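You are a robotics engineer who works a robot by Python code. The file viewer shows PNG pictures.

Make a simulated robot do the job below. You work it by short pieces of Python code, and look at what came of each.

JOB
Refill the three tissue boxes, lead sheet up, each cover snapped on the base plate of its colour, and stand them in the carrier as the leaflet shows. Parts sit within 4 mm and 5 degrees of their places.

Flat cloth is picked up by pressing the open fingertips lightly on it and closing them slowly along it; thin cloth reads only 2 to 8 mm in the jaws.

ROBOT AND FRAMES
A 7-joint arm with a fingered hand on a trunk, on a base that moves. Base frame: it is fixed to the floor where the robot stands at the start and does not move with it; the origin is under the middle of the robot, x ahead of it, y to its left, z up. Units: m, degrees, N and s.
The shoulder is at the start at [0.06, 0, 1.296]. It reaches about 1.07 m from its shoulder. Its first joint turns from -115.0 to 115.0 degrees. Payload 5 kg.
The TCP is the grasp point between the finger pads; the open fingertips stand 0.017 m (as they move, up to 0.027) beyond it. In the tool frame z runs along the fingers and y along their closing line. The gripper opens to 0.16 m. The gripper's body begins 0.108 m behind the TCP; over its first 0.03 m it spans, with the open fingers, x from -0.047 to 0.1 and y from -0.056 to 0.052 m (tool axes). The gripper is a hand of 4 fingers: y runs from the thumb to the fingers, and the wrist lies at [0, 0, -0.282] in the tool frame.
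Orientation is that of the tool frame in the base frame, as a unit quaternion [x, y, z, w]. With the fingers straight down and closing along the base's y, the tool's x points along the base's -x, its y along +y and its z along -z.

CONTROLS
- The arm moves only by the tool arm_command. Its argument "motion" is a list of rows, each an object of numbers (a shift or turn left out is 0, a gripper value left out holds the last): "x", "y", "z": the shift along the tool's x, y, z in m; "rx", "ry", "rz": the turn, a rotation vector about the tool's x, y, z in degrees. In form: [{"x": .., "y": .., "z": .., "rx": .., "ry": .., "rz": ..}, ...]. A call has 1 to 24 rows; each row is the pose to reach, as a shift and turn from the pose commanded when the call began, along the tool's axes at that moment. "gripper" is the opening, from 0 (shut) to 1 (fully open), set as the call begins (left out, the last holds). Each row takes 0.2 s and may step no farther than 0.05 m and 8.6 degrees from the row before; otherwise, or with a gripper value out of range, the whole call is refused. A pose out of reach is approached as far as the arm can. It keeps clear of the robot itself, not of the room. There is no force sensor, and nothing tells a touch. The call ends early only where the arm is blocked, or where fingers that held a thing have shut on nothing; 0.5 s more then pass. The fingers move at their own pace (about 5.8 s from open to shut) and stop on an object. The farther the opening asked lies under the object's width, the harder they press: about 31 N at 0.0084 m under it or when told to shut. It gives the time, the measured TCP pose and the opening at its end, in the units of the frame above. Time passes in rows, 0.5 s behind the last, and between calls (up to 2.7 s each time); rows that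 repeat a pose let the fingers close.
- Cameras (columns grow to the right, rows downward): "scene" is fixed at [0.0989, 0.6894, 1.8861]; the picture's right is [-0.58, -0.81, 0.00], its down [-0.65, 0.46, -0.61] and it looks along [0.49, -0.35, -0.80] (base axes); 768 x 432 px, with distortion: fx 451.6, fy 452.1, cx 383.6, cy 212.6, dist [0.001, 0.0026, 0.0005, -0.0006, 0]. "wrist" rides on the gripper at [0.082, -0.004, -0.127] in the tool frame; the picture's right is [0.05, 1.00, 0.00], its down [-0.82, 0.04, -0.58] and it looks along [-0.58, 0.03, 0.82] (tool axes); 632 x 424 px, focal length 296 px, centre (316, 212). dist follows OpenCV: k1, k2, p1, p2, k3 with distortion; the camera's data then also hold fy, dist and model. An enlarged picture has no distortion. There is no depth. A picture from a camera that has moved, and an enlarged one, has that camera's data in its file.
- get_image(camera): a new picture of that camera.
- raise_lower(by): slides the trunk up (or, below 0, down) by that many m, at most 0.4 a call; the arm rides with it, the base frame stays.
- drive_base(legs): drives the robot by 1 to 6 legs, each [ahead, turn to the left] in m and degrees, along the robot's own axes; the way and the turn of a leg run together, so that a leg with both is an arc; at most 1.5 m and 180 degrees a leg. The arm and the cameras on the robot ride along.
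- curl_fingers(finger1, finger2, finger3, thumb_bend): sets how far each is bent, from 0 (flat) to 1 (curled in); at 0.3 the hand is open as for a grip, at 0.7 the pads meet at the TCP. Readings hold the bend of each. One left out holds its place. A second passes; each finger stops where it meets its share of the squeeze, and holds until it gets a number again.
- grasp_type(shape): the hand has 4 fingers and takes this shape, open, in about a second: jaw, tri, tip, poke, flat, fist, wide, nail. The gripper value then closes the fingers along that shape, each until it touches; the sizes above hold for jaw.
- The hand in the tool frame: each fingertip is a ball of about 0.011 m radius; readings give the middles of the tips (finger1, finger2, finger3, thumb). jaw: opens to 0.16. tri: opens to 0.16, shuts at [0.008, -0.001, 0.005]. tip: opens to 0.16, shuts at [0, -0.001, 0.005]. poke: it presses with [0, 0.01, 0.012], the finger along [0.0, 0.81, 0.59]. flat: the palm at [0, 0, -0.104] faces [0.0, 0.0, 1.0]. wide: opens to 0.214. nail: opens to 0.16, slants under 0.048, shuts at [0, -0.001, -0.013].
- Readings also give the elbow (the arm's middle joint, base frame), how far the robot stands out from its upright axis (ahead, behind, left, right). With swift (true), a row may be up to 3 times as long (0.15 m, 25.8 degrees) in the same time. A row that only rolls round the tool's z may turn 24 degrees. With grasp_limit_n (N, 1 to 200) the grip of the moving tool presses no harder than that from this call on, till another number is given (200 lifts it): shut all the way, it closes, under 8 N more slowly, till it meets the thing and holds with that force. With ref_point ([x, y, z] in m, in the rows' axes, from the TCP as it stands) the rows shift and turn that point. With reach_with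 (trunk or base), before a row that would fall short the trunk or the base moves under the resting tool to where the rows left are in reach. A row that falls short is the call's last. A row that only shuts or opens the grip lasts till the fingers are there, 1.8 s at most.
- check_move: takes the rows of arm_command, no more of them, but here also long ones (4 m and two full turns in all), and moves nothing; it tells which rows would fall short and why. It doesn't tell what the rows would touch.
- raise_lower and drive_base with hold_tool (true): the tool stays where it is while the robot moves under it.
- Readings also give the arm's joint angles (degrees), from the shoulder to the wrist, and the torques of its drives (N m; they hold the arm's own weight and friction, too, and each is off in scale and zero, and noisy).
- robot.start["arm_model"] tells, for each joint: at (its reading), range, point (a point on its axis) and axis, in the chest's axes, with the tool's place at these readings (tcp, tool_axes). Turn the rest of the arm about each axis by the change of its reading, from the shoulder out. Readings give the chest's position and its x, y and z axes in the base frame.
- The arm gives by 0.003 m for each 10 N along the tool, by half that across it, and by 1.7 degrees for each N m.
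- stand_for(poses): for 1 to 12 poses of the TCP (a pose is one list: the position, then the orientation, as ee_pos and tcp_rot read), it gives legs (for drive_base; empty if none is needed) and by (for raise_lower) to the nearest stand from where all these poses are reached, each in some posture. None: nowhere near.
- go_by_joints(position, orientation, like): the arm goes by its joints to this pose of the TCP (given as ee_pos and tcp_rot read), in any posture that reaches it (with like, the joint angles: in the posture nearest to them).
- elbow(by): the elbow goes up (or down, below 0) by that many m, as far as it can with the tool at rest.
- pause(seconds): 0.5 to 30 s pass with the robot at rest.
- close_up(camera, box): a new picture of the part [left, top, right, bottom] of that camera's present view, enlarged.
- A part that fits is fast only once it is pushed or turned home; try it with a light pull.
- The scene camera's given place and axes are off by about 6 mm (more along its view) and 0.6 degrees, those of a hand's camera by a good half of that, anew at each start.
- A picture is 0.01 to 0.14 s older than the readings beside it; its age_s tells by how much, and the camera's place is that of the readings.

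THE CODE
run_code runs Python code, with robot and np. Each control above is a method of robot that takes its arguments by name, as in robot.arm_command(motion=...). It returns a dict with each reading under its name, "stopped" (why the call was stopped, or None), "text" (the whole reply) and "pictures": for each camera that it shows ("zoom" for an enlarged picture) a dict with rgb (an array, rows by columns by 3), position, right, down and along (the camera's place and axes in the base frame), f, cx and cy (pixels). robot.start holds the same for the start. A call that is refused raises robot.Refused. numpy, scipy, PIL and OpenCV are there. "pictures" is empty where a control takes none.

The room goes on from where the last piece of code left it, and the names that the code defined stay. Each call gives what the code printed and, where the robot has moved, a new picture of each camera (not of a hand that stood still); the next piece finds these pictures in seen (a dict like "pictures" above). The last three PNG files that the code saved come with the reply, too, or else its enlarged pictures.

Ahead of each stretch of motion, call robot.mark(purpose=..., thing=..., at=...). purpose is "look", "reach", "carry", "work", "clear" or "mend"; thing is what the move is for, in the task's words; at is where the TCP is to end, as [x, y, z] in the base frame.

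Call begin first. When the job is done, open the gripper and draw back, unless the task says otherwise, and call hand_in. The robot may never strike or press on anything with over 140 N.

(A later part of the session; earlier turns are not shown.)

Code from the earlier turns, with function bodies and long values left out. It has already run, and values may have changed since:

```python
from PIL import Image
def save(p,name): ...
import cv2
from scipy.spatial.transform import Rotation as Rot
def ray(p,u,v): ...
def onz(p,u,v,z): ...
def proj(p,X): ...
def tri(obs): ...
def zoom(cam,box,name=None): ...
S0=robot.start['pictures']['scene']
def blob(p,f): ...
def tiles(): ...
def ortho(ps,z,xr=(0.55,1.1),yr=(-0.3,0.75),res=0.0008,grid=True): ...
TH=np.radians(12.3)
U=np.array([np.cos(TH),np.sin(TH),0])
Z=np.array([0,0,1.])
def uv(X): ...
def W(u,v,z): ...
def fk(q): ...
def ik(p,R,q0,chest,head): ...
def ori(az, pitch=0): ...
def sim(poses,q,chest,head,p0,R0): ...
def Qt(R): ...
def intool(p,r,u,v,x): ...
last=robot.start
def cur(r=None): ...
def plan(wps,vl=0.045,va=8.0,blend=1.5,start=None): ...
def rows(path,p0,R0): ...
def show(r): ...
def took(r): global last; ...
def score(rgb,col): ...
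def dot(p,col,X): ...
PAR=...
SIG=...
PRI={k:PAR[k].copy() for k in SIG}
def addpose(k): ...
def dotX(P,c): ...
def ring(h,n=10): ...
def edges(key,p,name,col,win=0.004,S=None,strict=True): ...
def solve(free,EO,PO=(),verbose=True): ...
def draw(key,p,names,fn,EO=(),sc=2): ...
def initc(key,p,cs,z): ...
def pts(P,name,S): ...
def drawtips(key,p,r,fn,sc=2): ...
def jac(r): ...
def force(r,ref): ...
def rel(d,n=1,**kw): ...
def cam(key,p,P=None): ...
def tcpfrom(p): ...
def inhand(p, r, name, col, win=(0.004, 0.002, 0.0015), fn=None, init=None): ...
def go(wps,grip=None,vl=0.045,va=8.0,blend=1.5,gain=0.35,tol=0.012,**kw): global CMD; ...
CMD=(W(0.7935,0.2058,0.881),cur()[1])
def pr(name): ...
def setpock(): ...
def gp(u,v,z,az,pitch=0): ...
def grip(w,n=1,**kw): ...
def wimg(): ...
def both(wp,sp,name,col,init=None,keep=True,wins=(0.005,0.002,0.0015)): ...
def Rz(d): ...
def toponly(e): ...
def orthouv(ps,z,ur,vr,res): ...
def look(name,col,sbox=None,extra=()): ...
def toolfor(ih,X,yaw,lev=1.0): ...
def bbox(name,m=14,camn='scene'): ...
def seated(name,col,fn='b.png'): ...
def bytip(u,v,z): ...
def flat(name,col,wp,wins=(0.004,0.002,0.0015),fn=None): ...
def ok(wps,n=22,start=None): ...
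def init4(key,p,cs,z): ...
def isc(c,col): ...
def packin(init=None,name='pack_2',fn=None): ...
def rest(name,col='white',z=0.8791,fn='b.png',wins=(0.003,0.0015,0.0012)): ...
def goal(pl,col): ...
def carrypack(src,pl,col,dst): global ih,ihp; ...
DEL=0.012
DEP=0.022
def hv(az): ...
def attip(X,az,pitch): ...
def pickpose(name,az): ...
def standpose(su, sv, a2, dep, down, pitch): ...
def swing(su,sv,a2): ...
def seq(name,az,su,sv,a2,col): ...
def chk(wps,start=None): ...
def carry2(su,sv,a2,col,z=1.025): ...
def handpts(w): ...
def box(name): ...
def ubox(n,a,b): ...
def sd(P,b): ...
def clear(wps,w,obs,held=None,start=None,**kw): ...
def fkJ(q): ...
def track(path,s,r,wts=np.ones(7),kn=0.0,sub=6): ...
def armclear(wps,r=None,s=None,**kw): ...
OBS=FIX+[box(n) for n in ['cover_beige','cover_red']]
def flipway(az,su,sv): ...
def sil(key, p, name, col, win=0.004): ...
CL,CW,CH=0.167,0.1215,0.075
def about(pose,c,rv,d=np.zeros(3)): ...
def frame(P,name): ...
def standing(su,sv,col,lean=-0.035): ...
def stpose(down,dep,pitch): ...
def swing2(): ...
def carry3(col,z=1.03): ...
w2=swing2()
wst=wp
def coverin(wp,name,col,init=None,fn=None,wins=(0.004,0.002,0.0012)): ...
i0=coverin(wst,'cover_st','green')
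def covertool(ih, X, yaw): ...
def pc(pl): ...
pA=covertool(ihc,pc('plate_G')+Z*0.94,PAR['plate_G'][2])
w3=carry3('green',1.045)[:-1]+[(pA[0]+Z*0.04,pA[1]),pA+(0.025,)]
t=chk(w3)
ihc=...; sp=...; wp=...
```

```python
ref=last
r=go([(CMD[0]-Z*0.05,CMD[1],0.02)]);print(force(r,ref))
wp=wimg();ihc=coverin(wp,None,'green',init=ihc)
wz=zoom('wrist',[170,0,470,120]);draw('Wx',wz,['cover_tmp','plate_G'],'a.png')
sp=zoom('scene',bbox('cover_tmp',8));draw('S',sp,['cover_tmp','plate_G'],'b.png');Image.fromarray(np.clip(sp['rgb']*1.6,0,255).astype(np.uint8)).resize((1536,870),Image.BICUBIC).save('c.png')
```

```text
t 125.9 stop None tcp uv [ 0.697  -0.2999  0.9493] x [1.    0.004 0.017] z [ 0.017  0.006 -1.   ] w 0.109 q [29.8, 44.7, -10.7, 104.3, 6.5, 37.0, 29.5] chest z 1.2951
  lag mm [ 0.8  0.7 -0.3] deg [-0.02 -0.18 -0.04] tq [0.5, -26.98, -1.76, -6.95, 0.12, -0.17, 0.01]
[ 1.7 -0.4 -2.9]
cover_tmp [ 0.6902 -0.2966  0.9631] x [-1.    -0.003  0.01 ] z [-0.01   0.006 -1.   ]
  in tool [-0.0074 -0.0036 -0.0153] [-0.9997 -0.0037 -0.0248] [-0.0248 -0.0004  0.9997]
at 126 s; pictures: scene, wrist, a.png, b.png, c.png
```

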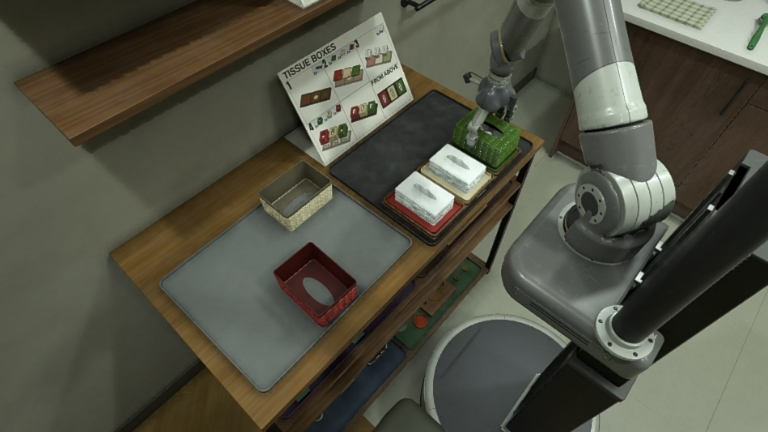

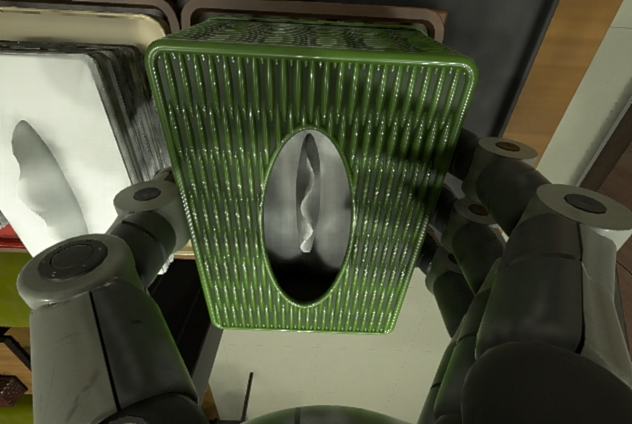

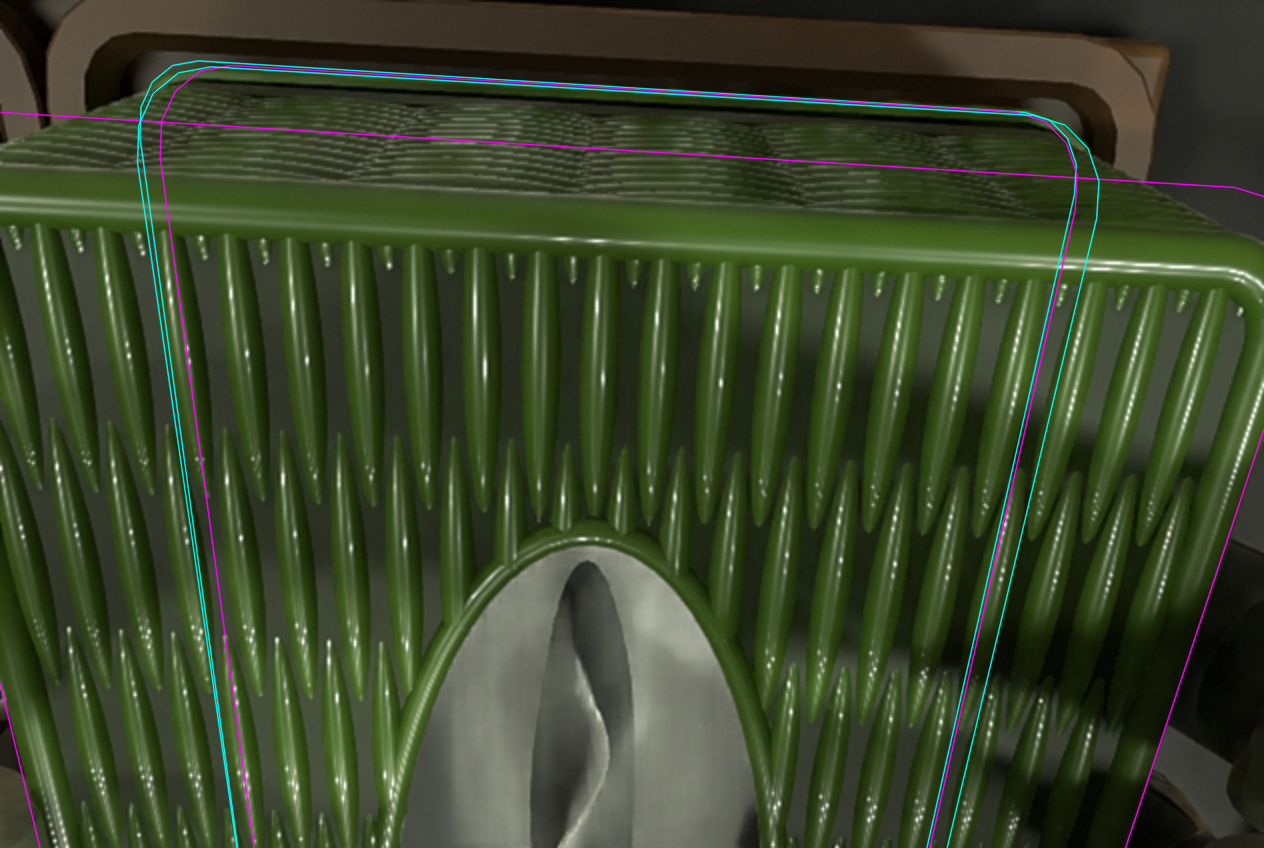

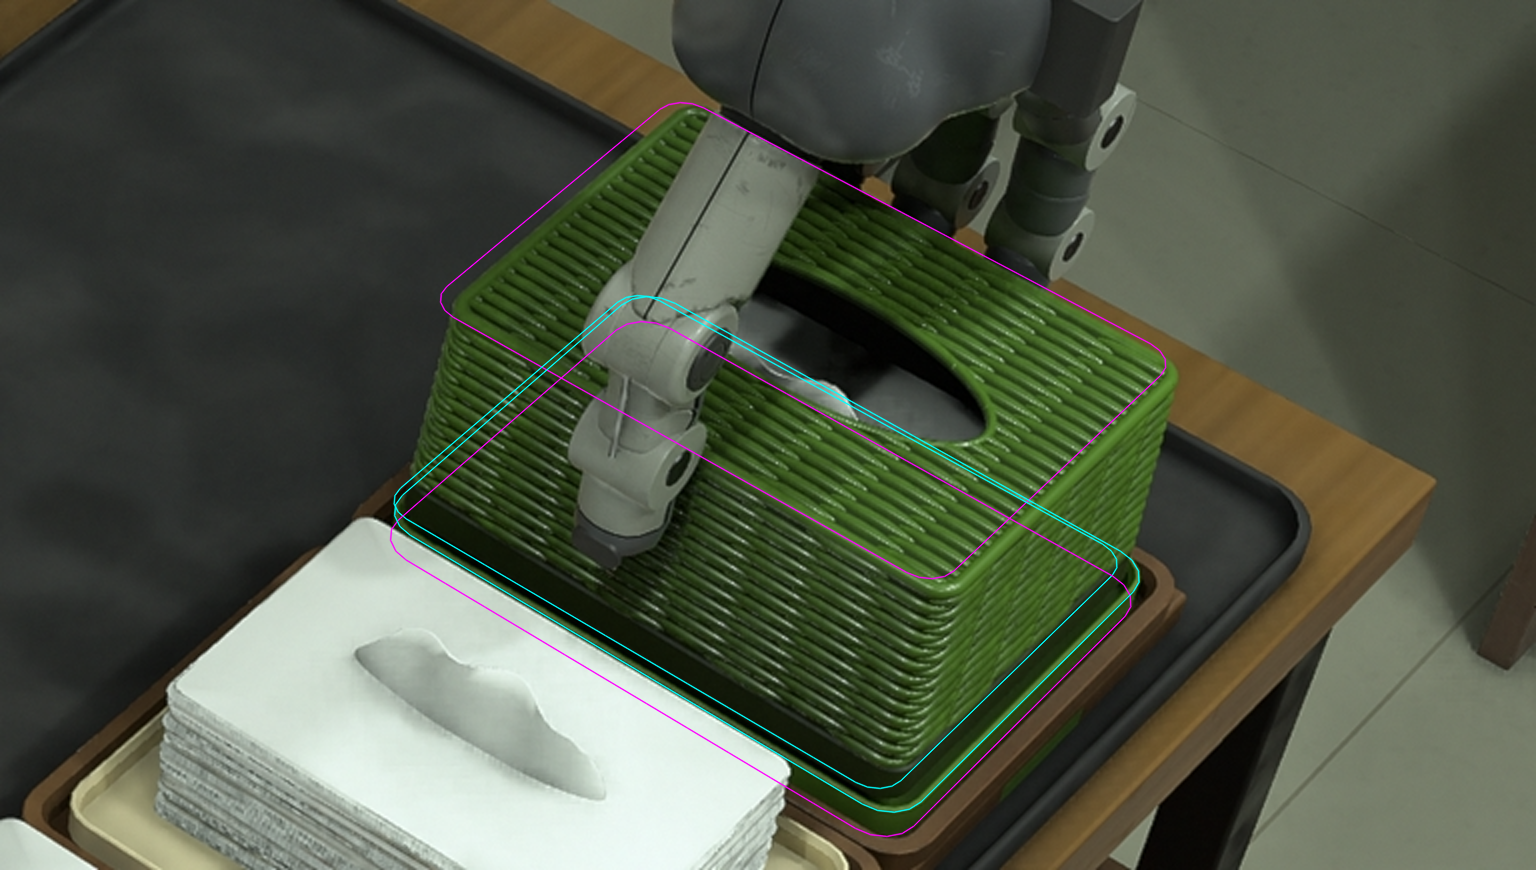

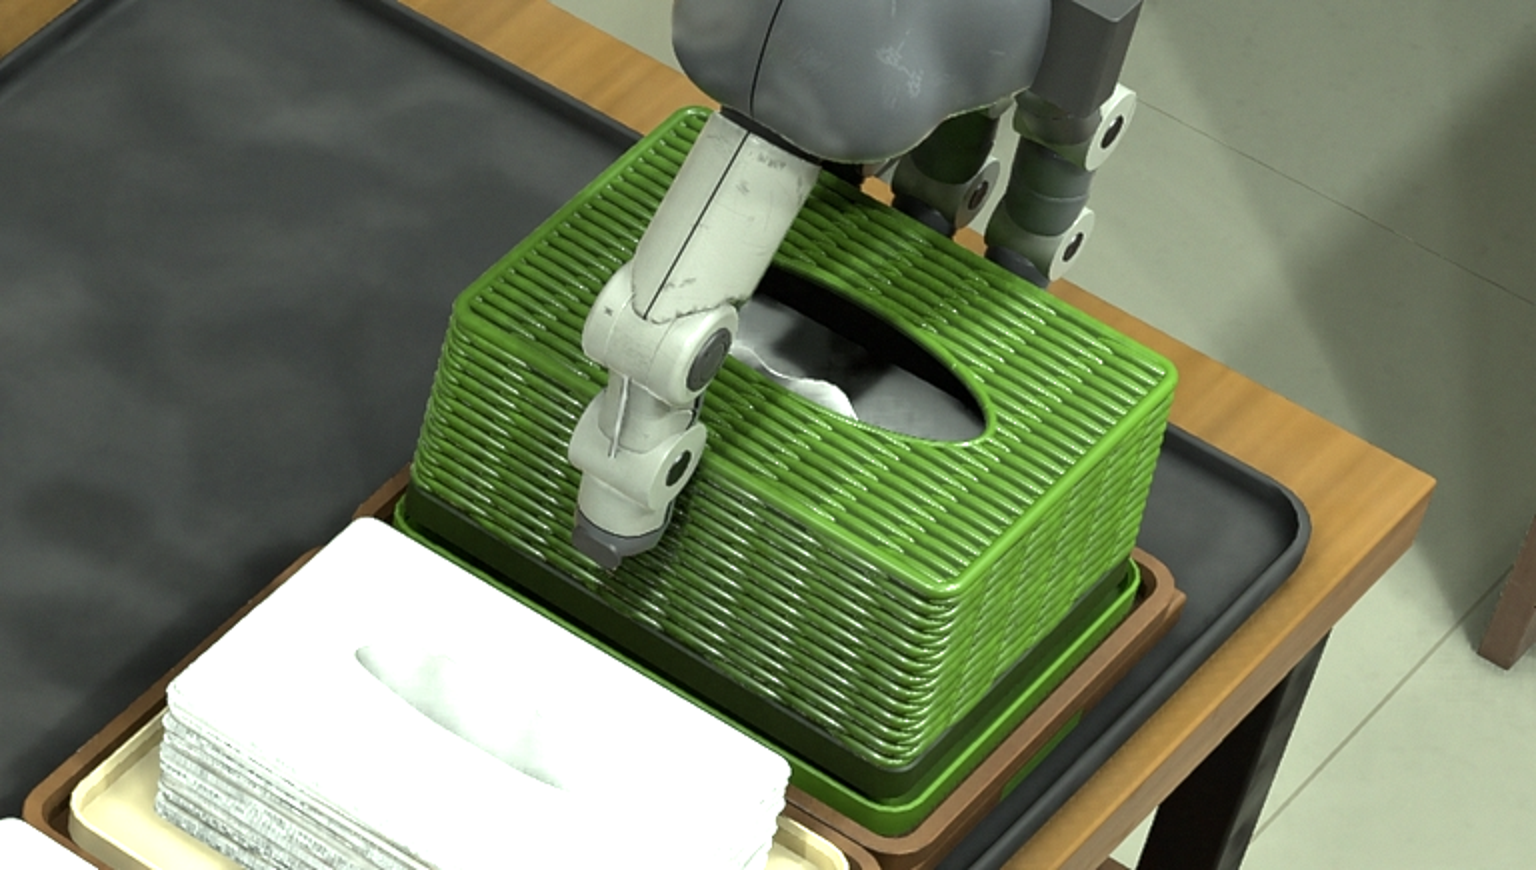

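```python
ihc=(np.array([-0.0105,-0.0034,-0.0148]),i0[1])
def corners(pl,fn='c.png',gain=2.2,z=0.888):
    a=PAR[pl];out=[]
    for du,dv in [(0.083,0.06),(-0.083,0.06),(-0.083,-0.06)]:
        x=proj(cam('S',S0),W(a[0]+du,a[1]+dv,z))[0];p=zoom('scene',[int(x[0])-64,int(x[1])-36,int(x[0])+64,int(x[1])+36]);c=proj(cam('S',p),W(a[0]+du,a[1]+dv,z))[0].astype(int)
        im=p['rgb'][c[1]-36:c[1]+36,c[0]-36:c[0]+36].astype(float);out.append(cv2.resize(np.clip(255*(im/255)**0.6*1.15,0,255).astype(np.uint8),None,fx=7,fy=7,interpolation=cv2.INTER_CUBIC))
    wz=zoom('wrist',[170,0,470,110]);im=wz['rgb'][:130].astype(float);im=cv2.resize(np.clip(255*(im/255)**0.6*1.15,0,255).astype(np.uint8),(1512,311),interpolation=cv2.INTER_CUBIC)
    Image.fromarray(np.vstack([np.hstack(out),im])).save(fn)
def coverscene(ih,col,fn='b.png',pose=None):
    p,R=pose or ((CMD[0]+cur()[0])/2,CMD[1]);PAR['cover_tmp']=np.r_[p+R@ih[0],Rot.from_matrix(R@ih[1]).as_rotvec()];PRI['cover_tmp']=PAR['cover_tmp'].copy();SIG['cover_tmp']=np.r_[.003,.003,.001,[.02]*3]
    sp=zoom('scene',bbox('cover_tmp',8));S1=ring(1);S1=S1[((S1[:,2]>0.5)|(S1[:,3]>0.5))]
    for w in (0.002,0.001):
        e0=sil('S',sp,'cover_tmp',col,w+0.001);e0=e0[:3]+(e0[3][e0[3][:,4]<0.5],)
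        E=[e0,edges('S',sp,'cover_tmp',None,w*0.7,S=S1,strict=False)];solve(['cover_tmp'],E,verbose=False)
    o,R=frame(PAR,'cover_tmp');pr('cover_tmp');print('  rim middle',uv(o+R[:,2]*PAR['cover'][2]));draw('S',sp,['cover_tmp'],fn,E)
coverscene(ihc,'green');print(PAR['plate_G']);corners('plate_G')
```

```text
cover_tmp [ 0.6858 -0.2954  0.9635] x [-1.    -0.006 -0.008] z [ 0.008  0.004 -1.   ]
  rim middle [ 0.6864 -0.2952  0.8894]
[ 0.686  -0.2977  0.0054  0.8761]
at 126 s; pictures: b.png, c.png
```

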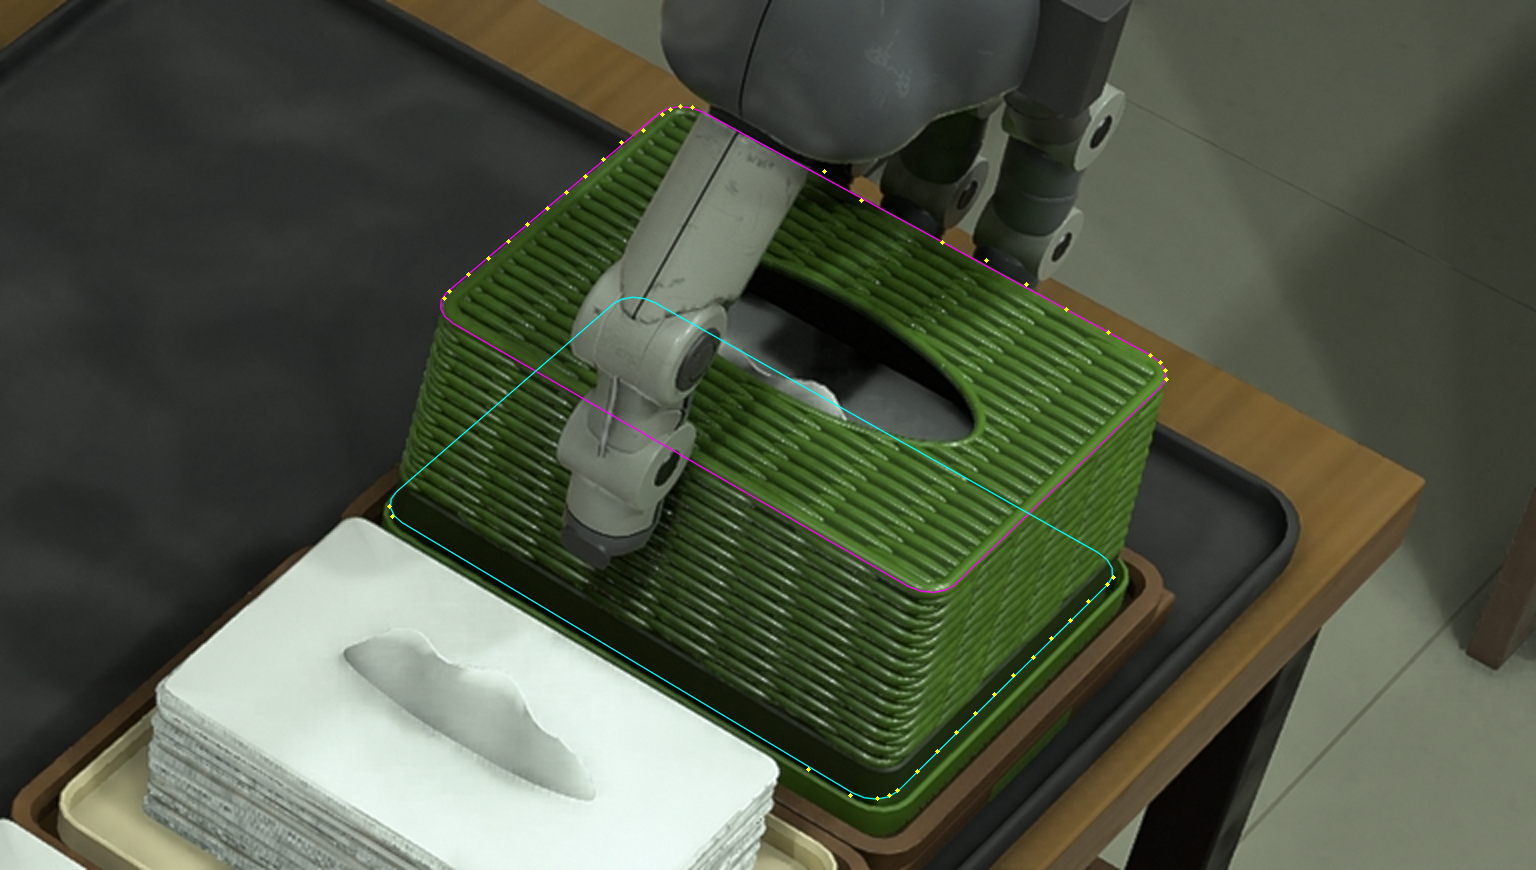

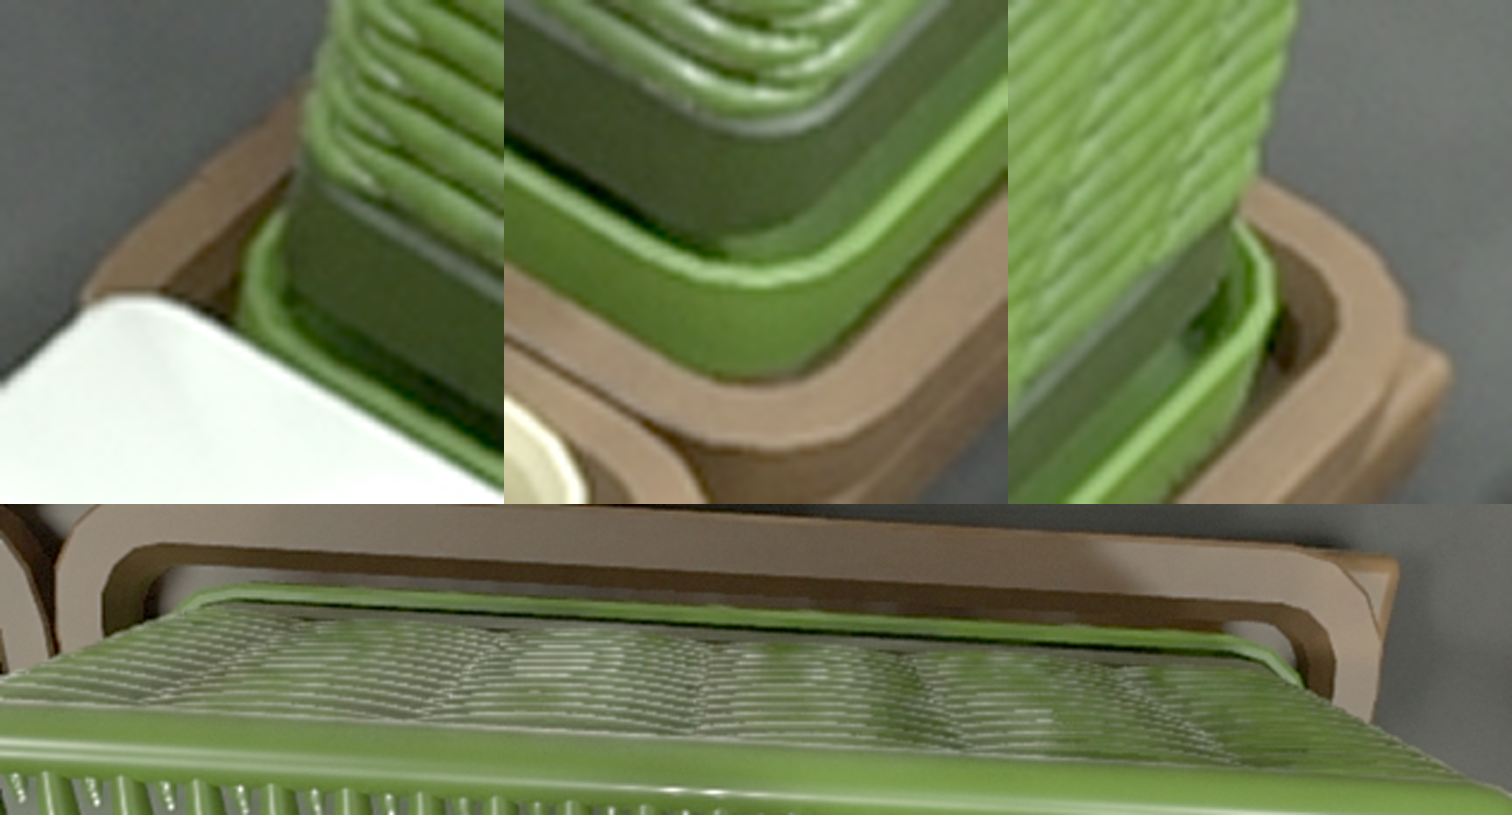

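```python
ref=last;b=CMD
d=W(-0.0008,-0.0018,0)
r=go([(b[0]+d-Z*0.001,b[1],0.003),(b[0]+d-Z*0.008,b[1],0.003)],blend=0.8,gain=0);print(force(r,ref))
coverscene(ihc,'green',pose=(cur()[0],CMD[1]));corners('plate_G')
```

```text
t 126.9 stop None tcp uv [ 0.6955 -0.3011  0.9444] x [ 1.    -0.     0.012] z [ 0.012 -0.003 -1.   ] w 0.1082 q [29.5, 45.4, -11.1, 104.1, 6.5, 36.5, 30.0] chest z 1.2953
  lag mm [-0.2  1.1  2.9] deg [-0.56  0.17 -0.26] tq [0.29, -22.68, -1.5, -5.27, -0.04, -0.4, 0.0]
[-0.4  0.4  8.4]
cover_tmp [ 0.6848 -0.297   0.96  ] x [-1.    -0.004  0.006] z [-0.006 -0.011 -1.   ]
  rim middle [ 0.6844 -0.2979  0.886 ]
at 127 s; pictures: scene, wrist, b.png, c.png
```

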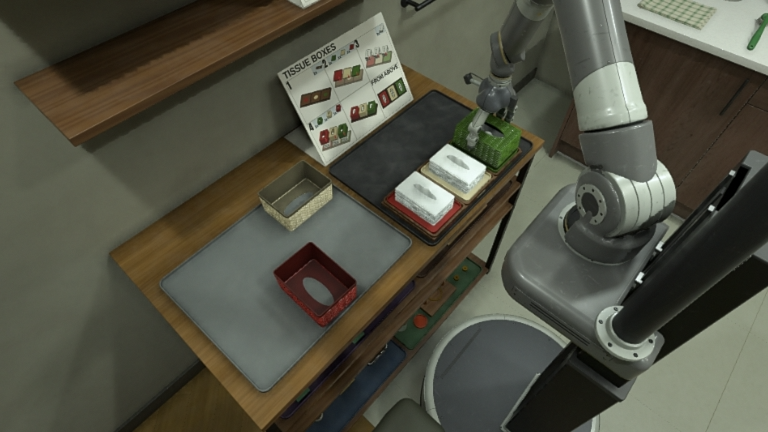

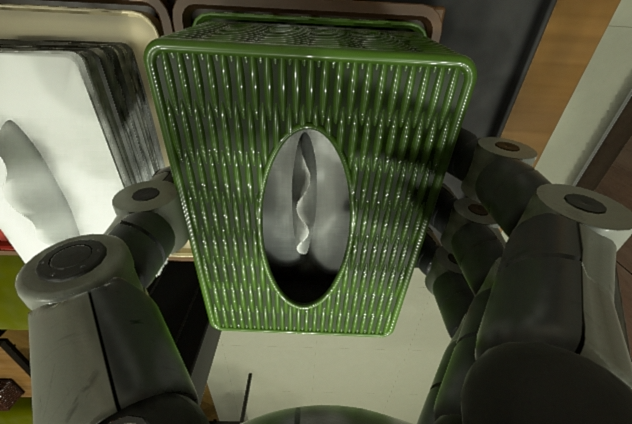

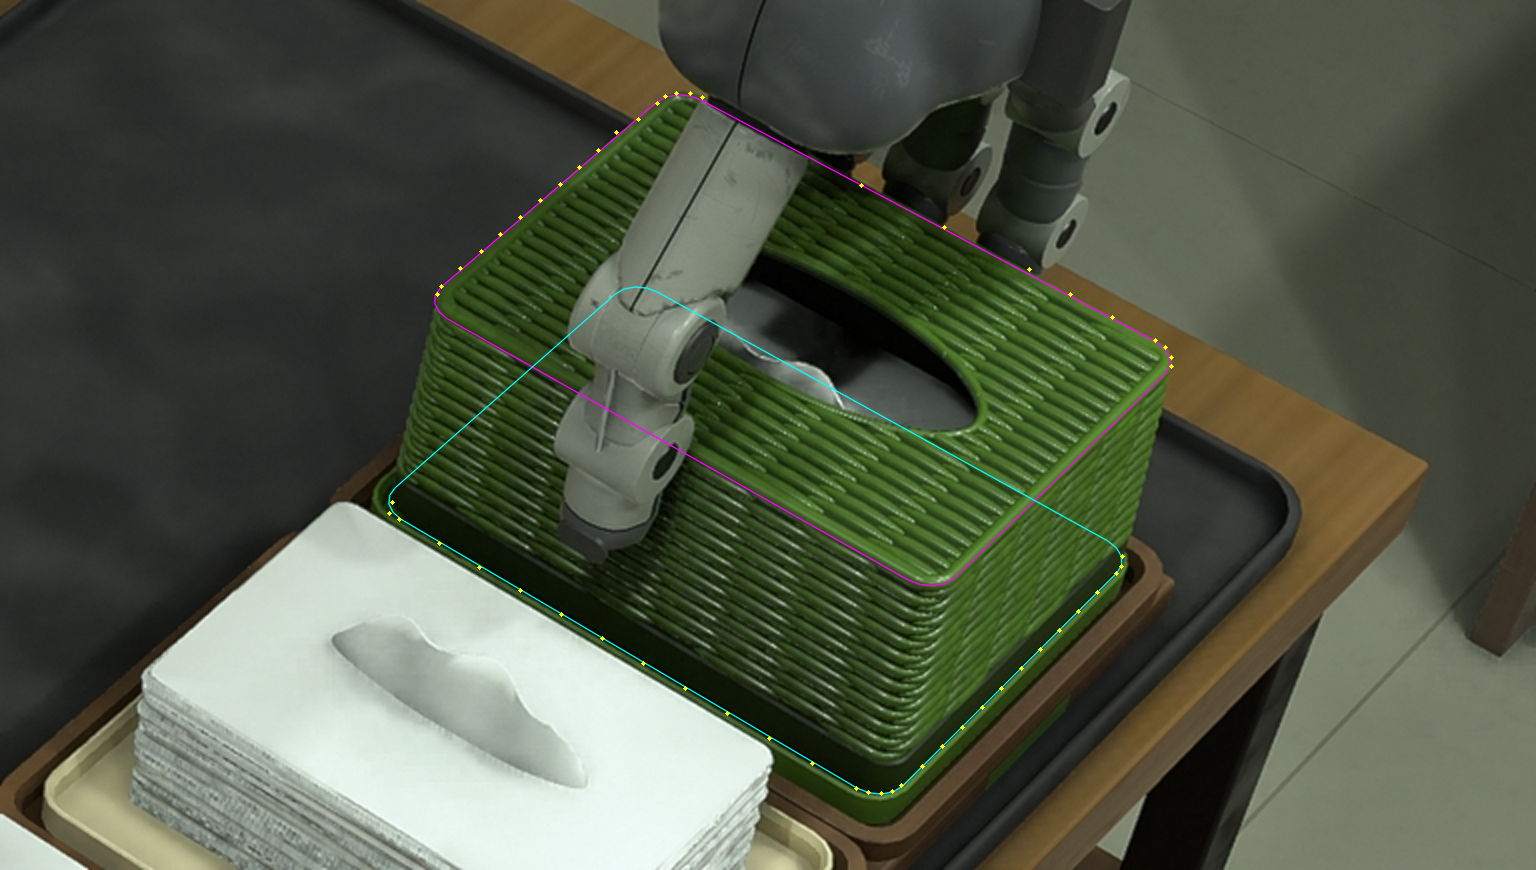

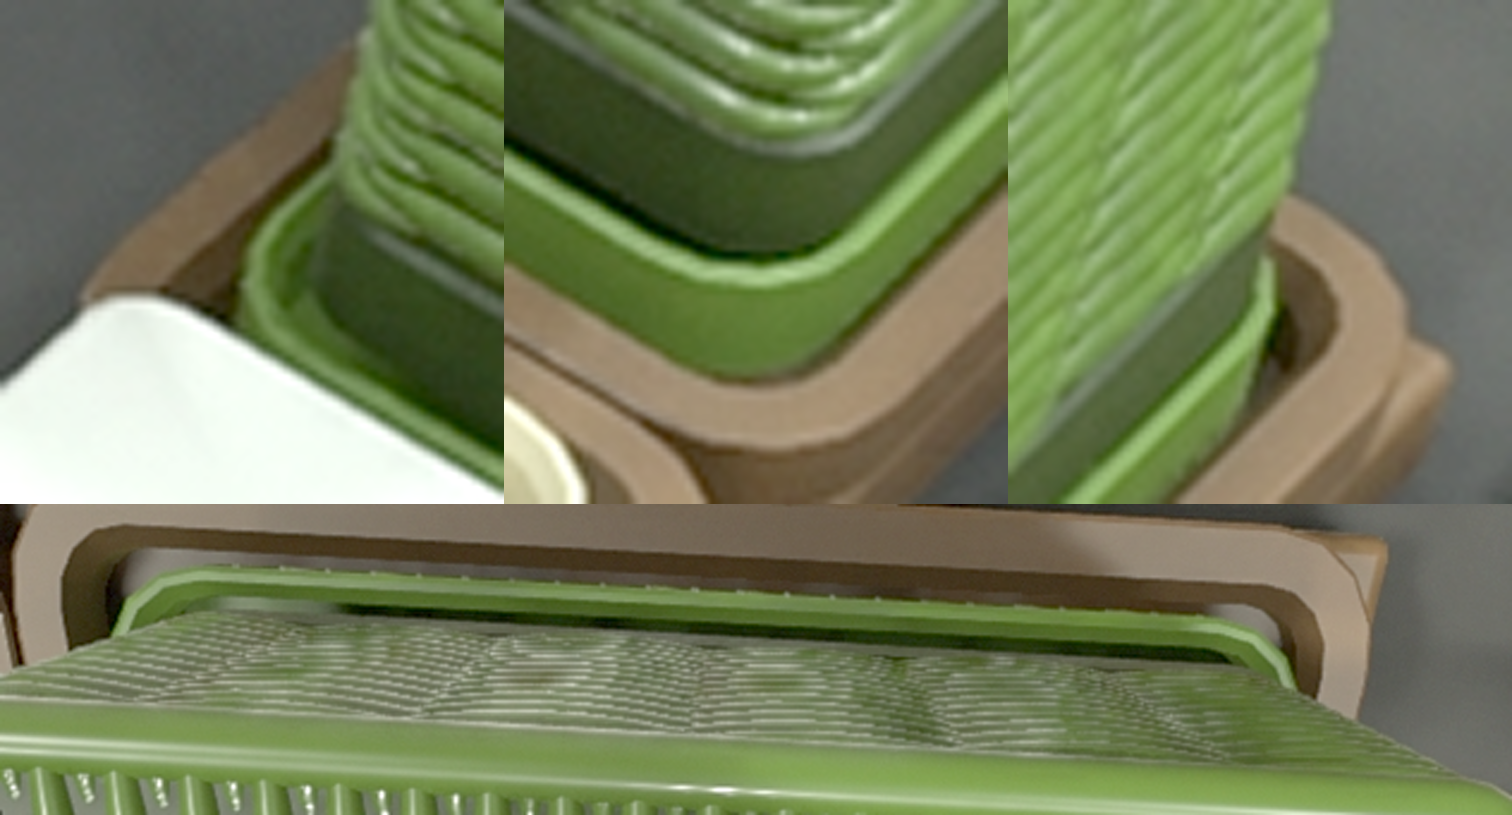

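```python
b=CMD;d=W(0.0008,0.0014,0)
r=go([(b[0]+Z*0.0055+d*0.5,b[1],0.004),(b[0]+d+Z*0.0055,b[1],0.002)],blend=0.6,gain=0);print(force(r,ref))
corners('plate_G')
```

```text
t 127.7 stop None tcp uv [ 0.6957 -0.301   0.9481] x [1.    0.002 0.013] z [ 0.013  0.007 -1.   ] w 0.1082 q [29.6, 45.1, -10.9, 103.9, 6.3, 37.4, 29.6] chest z 1.295
  lag mm [-0.8 -0.3  1.1] deg [ 0.01  0.11 -0.14] tq [0.66, -26.48, -1.4, -7.42, 0.06, -0.14, -0.09]
[-1.   0.6  1.6]
at 128 s; pictures: scene, wrist, c.png
```

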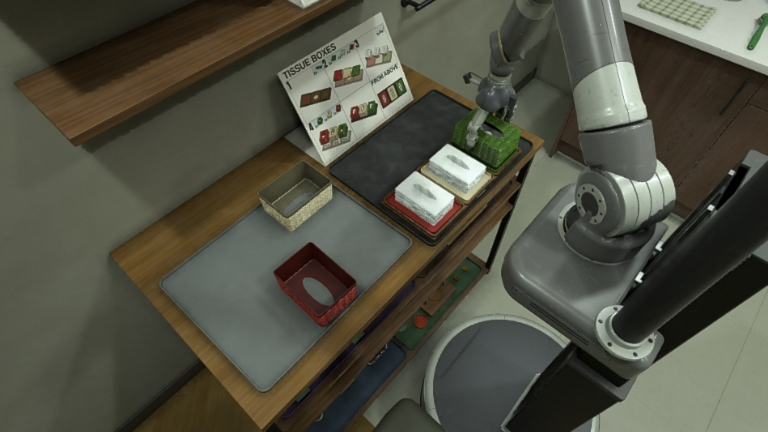

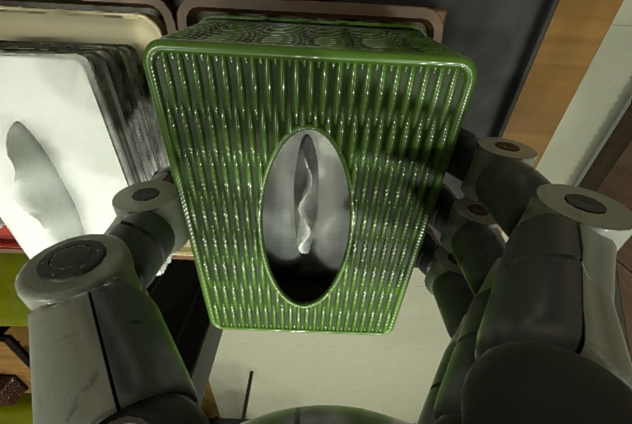

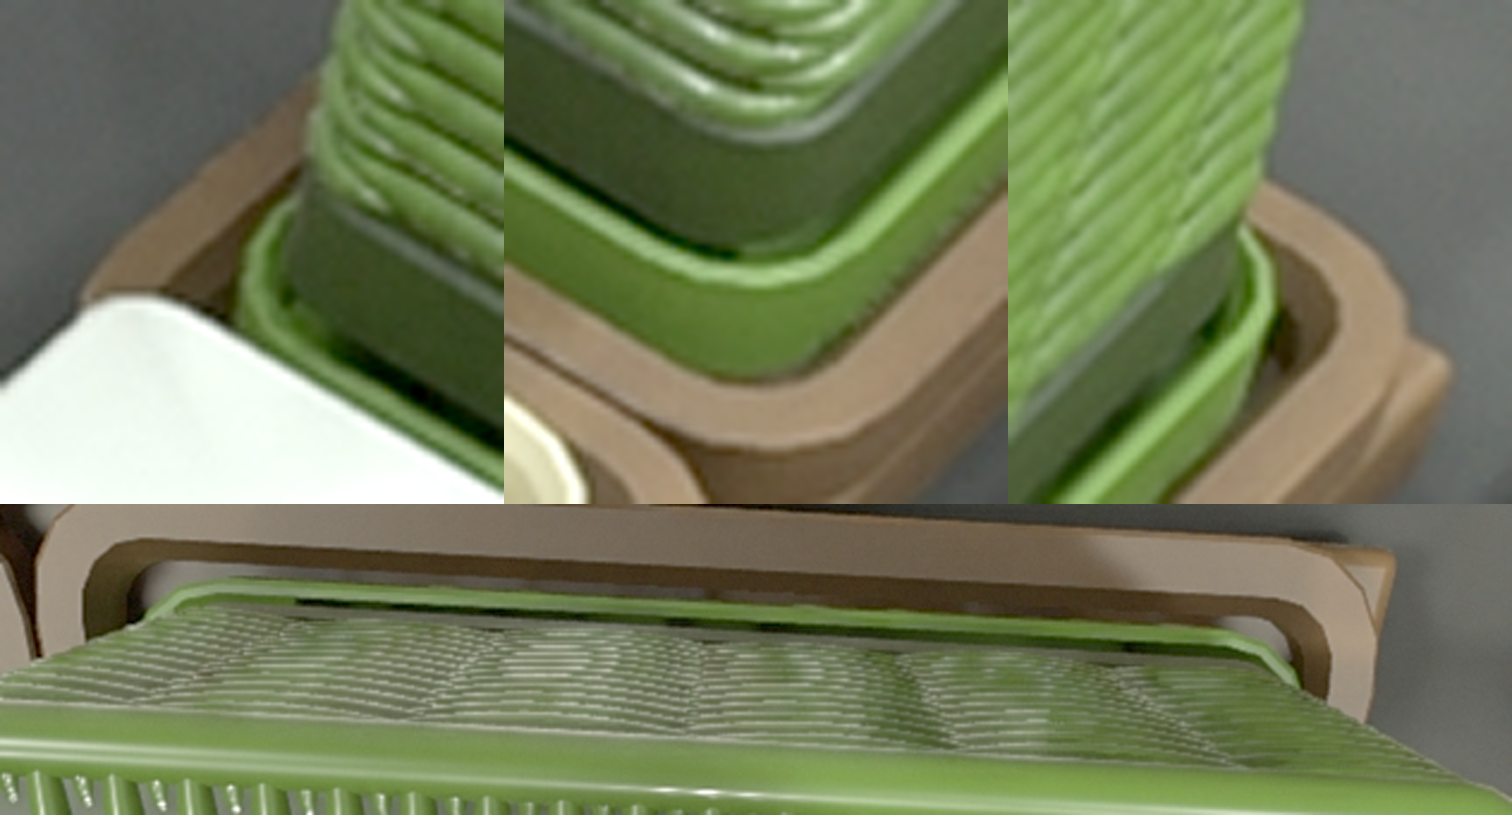

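```python
b=CMD
r=go([(b[0]-Z*0.0065+W(0.0002,0.0003,0),b[1],0.003)],blend=0.6,gain=0);print(force(r,ref))
corners('plate_G')
```

```text
t 128.5 stop None tcp uv [ 0.6952 -0.3001  0.9413] x [1.    0.002 0.011] z [ 0.011  0.009 -1.   ] w 0.1082 q [29.8, 45.8, -10.7, 103.8, 6.7, 36.7, 29.6] chest z 1.2951
  lag mm [-1.5  0.4  0.8] deg [ 0.14  0.21 -0.14] tq [0.31, -27.47, -1.31, -6.79, 0.16, -0.2, 0.05]
[ 0.1 -0.8 -1.1]
at 129 s; pictures: scene, wrist, c.png
```

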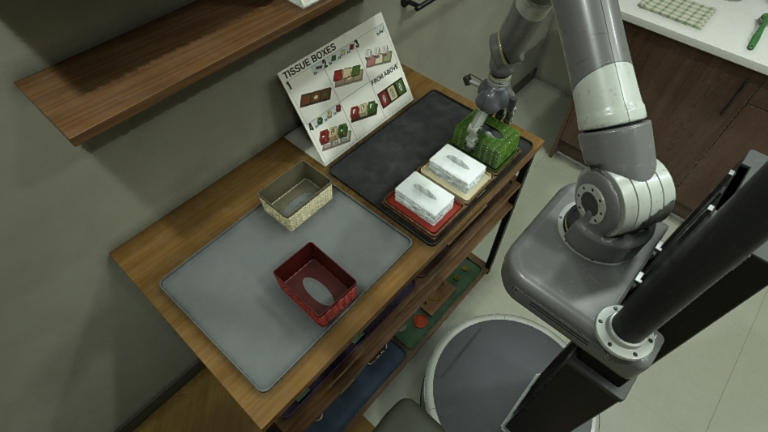

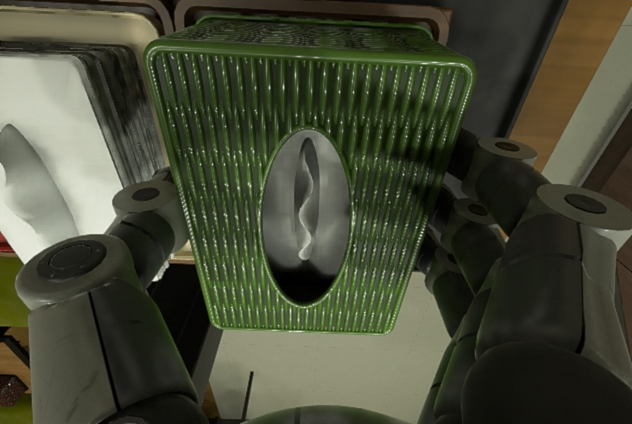

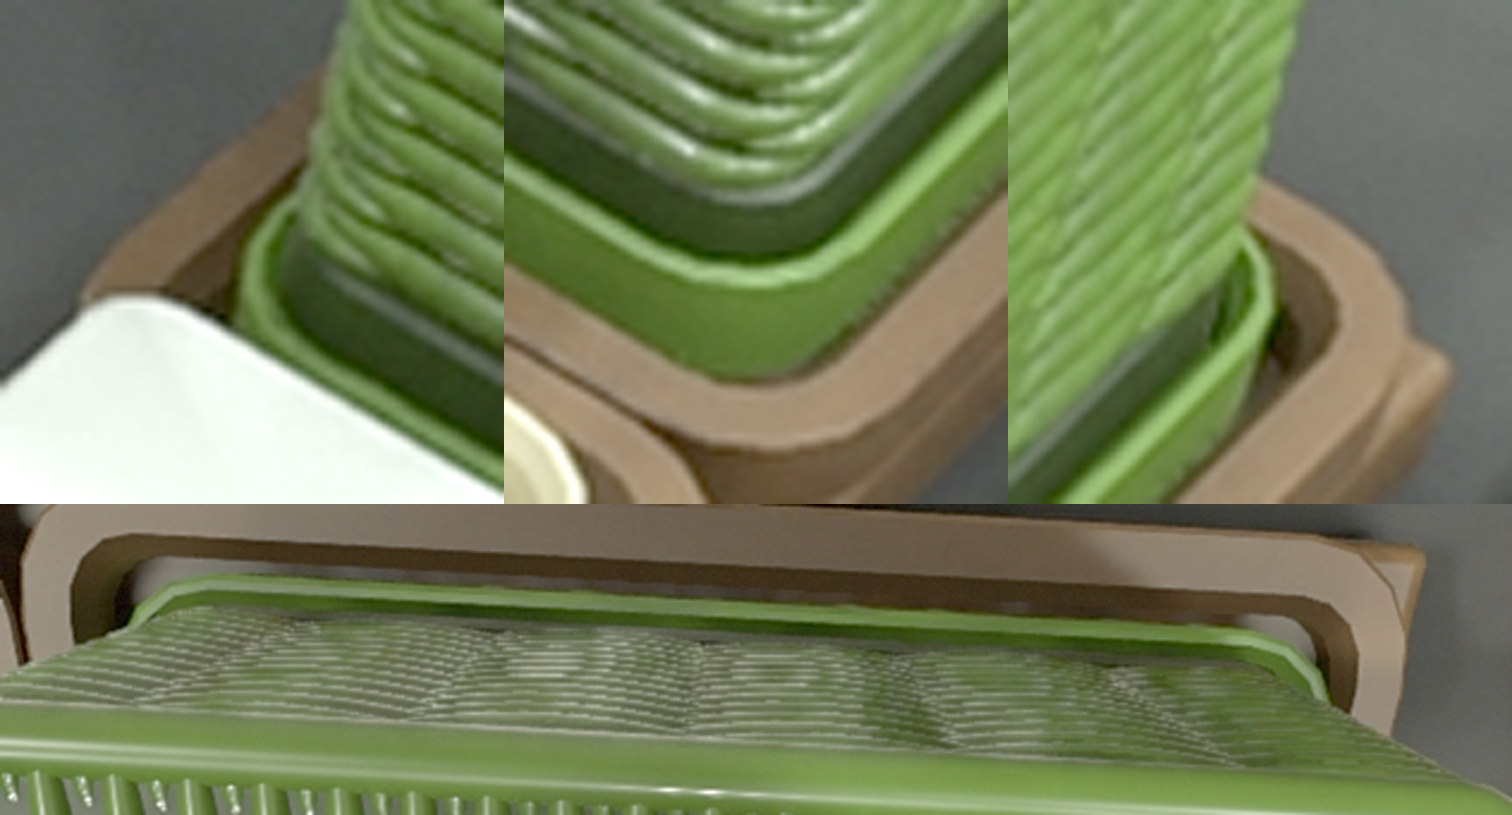

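```python
b=CMD;ref=last;Bin=CMD
robot.mark(purpose='work',thing='green cover',at=list(b[0]-Z*0.003))
r=go([(b[0]-Z*0.008,b[1],0.003)],blend=0.6,gain=0,grip=0.095,grasp_limit_n=28);print(force(r,ref),r['fingertips'])
corners('plate_G')
```

```text
t 129.5 stop None tcp uv [ 0.695  -0.3001  0.9374] x [1.    0.002 0.011] z [ 0.011  0.009 -1.   ] w 0.107 q [29.9, 46.3, -10.6, 103.6, 6.9, 36.4, 29.6] chest z 1.2962
  lag mm [-1.7  0.3  4.9] deg [ 0.14  0.21 -0.14] tq [0.27, -19.97, -0.87, -5.1, 0.15, -0.71, 0.0]
[-2.4  2.2 16. ] [[0.0298, 0.063, 0.0052], [0.0001, 0.0629, 0.0061], [-0.0303, 0.0627, 0.0071], [-0.0001, -0.071, 0.0042]]
at 130 s; pictures: scene, wrist, c.png
```

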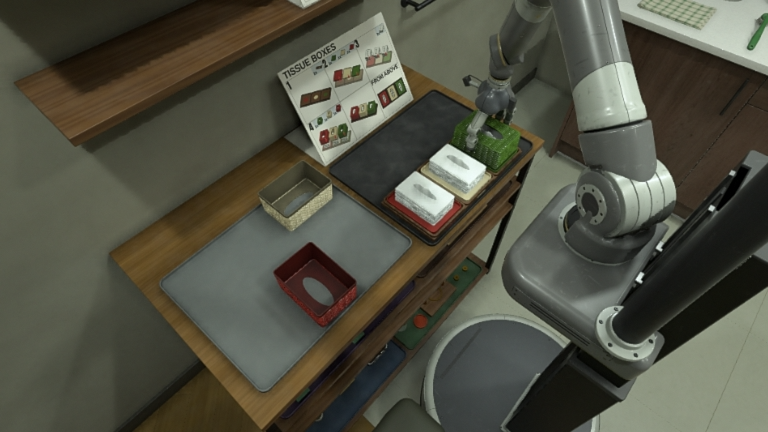

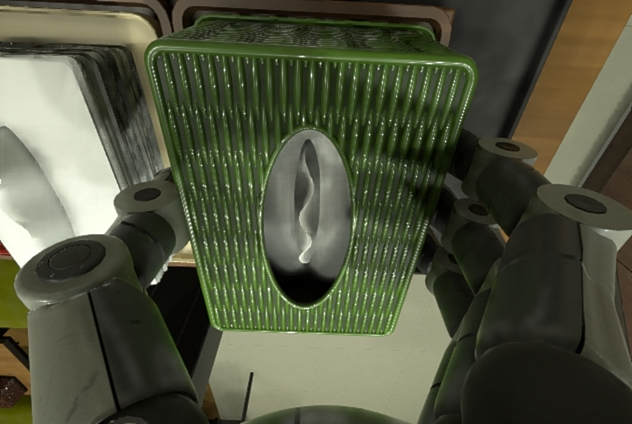

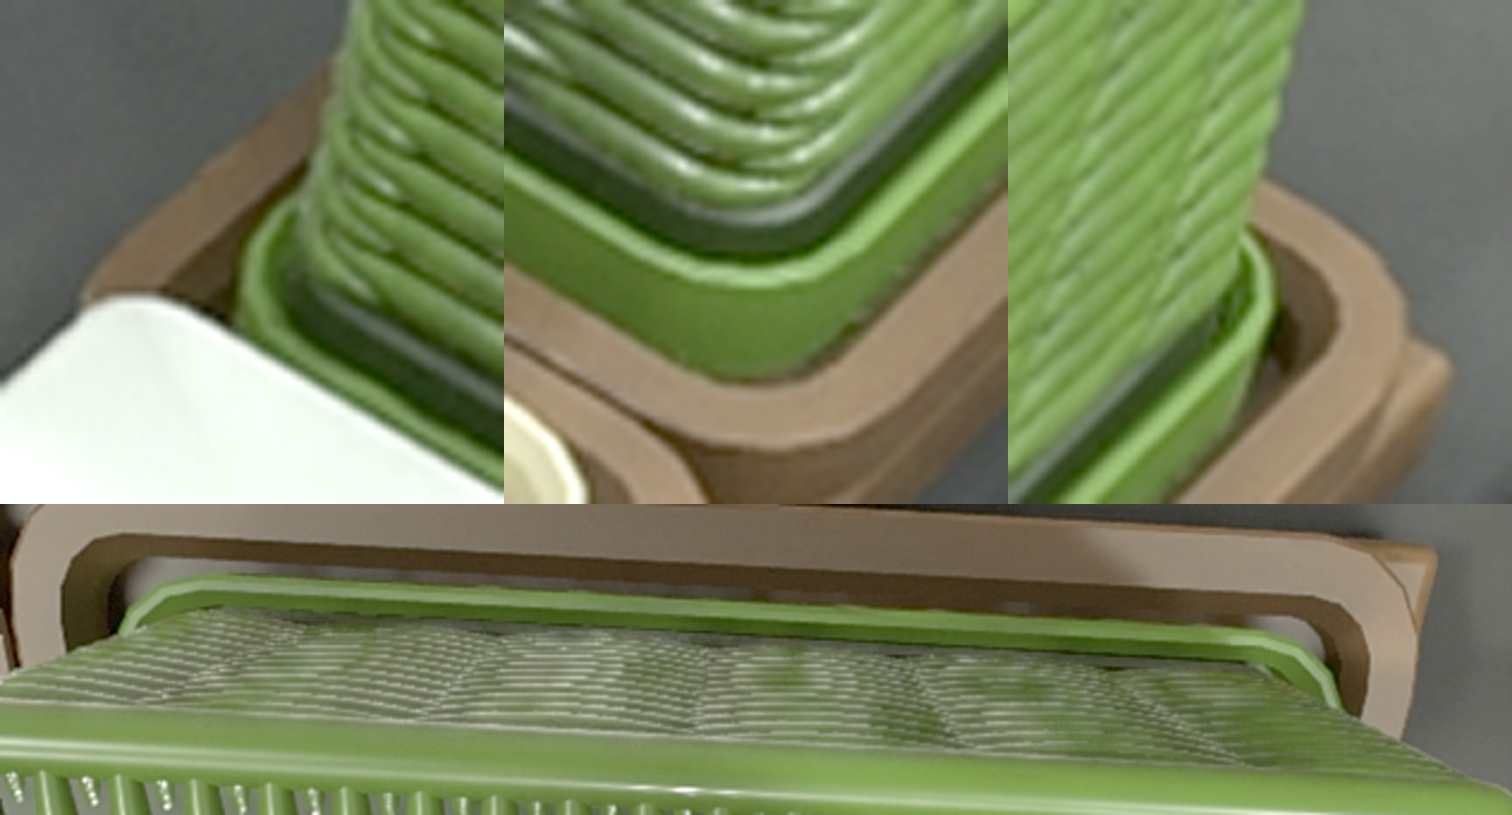

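```python
b=CMD
r=go([(b[0]-Z*0.0045,b[1],0.003)],blend=0.6,gain=0,tol=0.02);print(force(r,ref))
corners('plate_G','a.png')
r=go([(Bin[0]+Z*0.0015,Bin[1],0.005)],blend=0.6,gain=0);print(force(r,ref))
corners('plate_G')
```

```text
t 130.2 stop None tcp uv [ 0.6951 -0.3003  0.9369] x [1.    0.004 0.015] z [ 0.015  0.006 -1.   ] w 0.1067 q [29.9, 46.4, -10.5, 103.5, 7.0, 36.3, 29.6] chest z 1.2956
  lag mm [-1.6  0.2  8.9] deg [-0.   -0.   -0.02] tq [0.67, -16.46, -0.15, -3.69, 0.13, -0.97, 0.03]
[-2.8  2.5 23. ]
t 131.4 stop None tcp uv [ 0.6951 -0.3     0.9414] x [1.    0.004 0.013] z [ 0.013  0.009 -1.   ] w 0.1069 q [29.7, 45.6, -10.7, 104.0, 6.8, 36.7, 29.5] chest z 1.2947
  lag mm [-1.7  0.5 -0.6] deg [ 0.12  0.1  -0.02] tq [-0.23, -27.82, -1.84, -6.95, 0.11, -0.14, 0.05]
[ 0.1 -0.  -0.8]
at 131 s; pictures: scene, wrist, a.png, c.png
```

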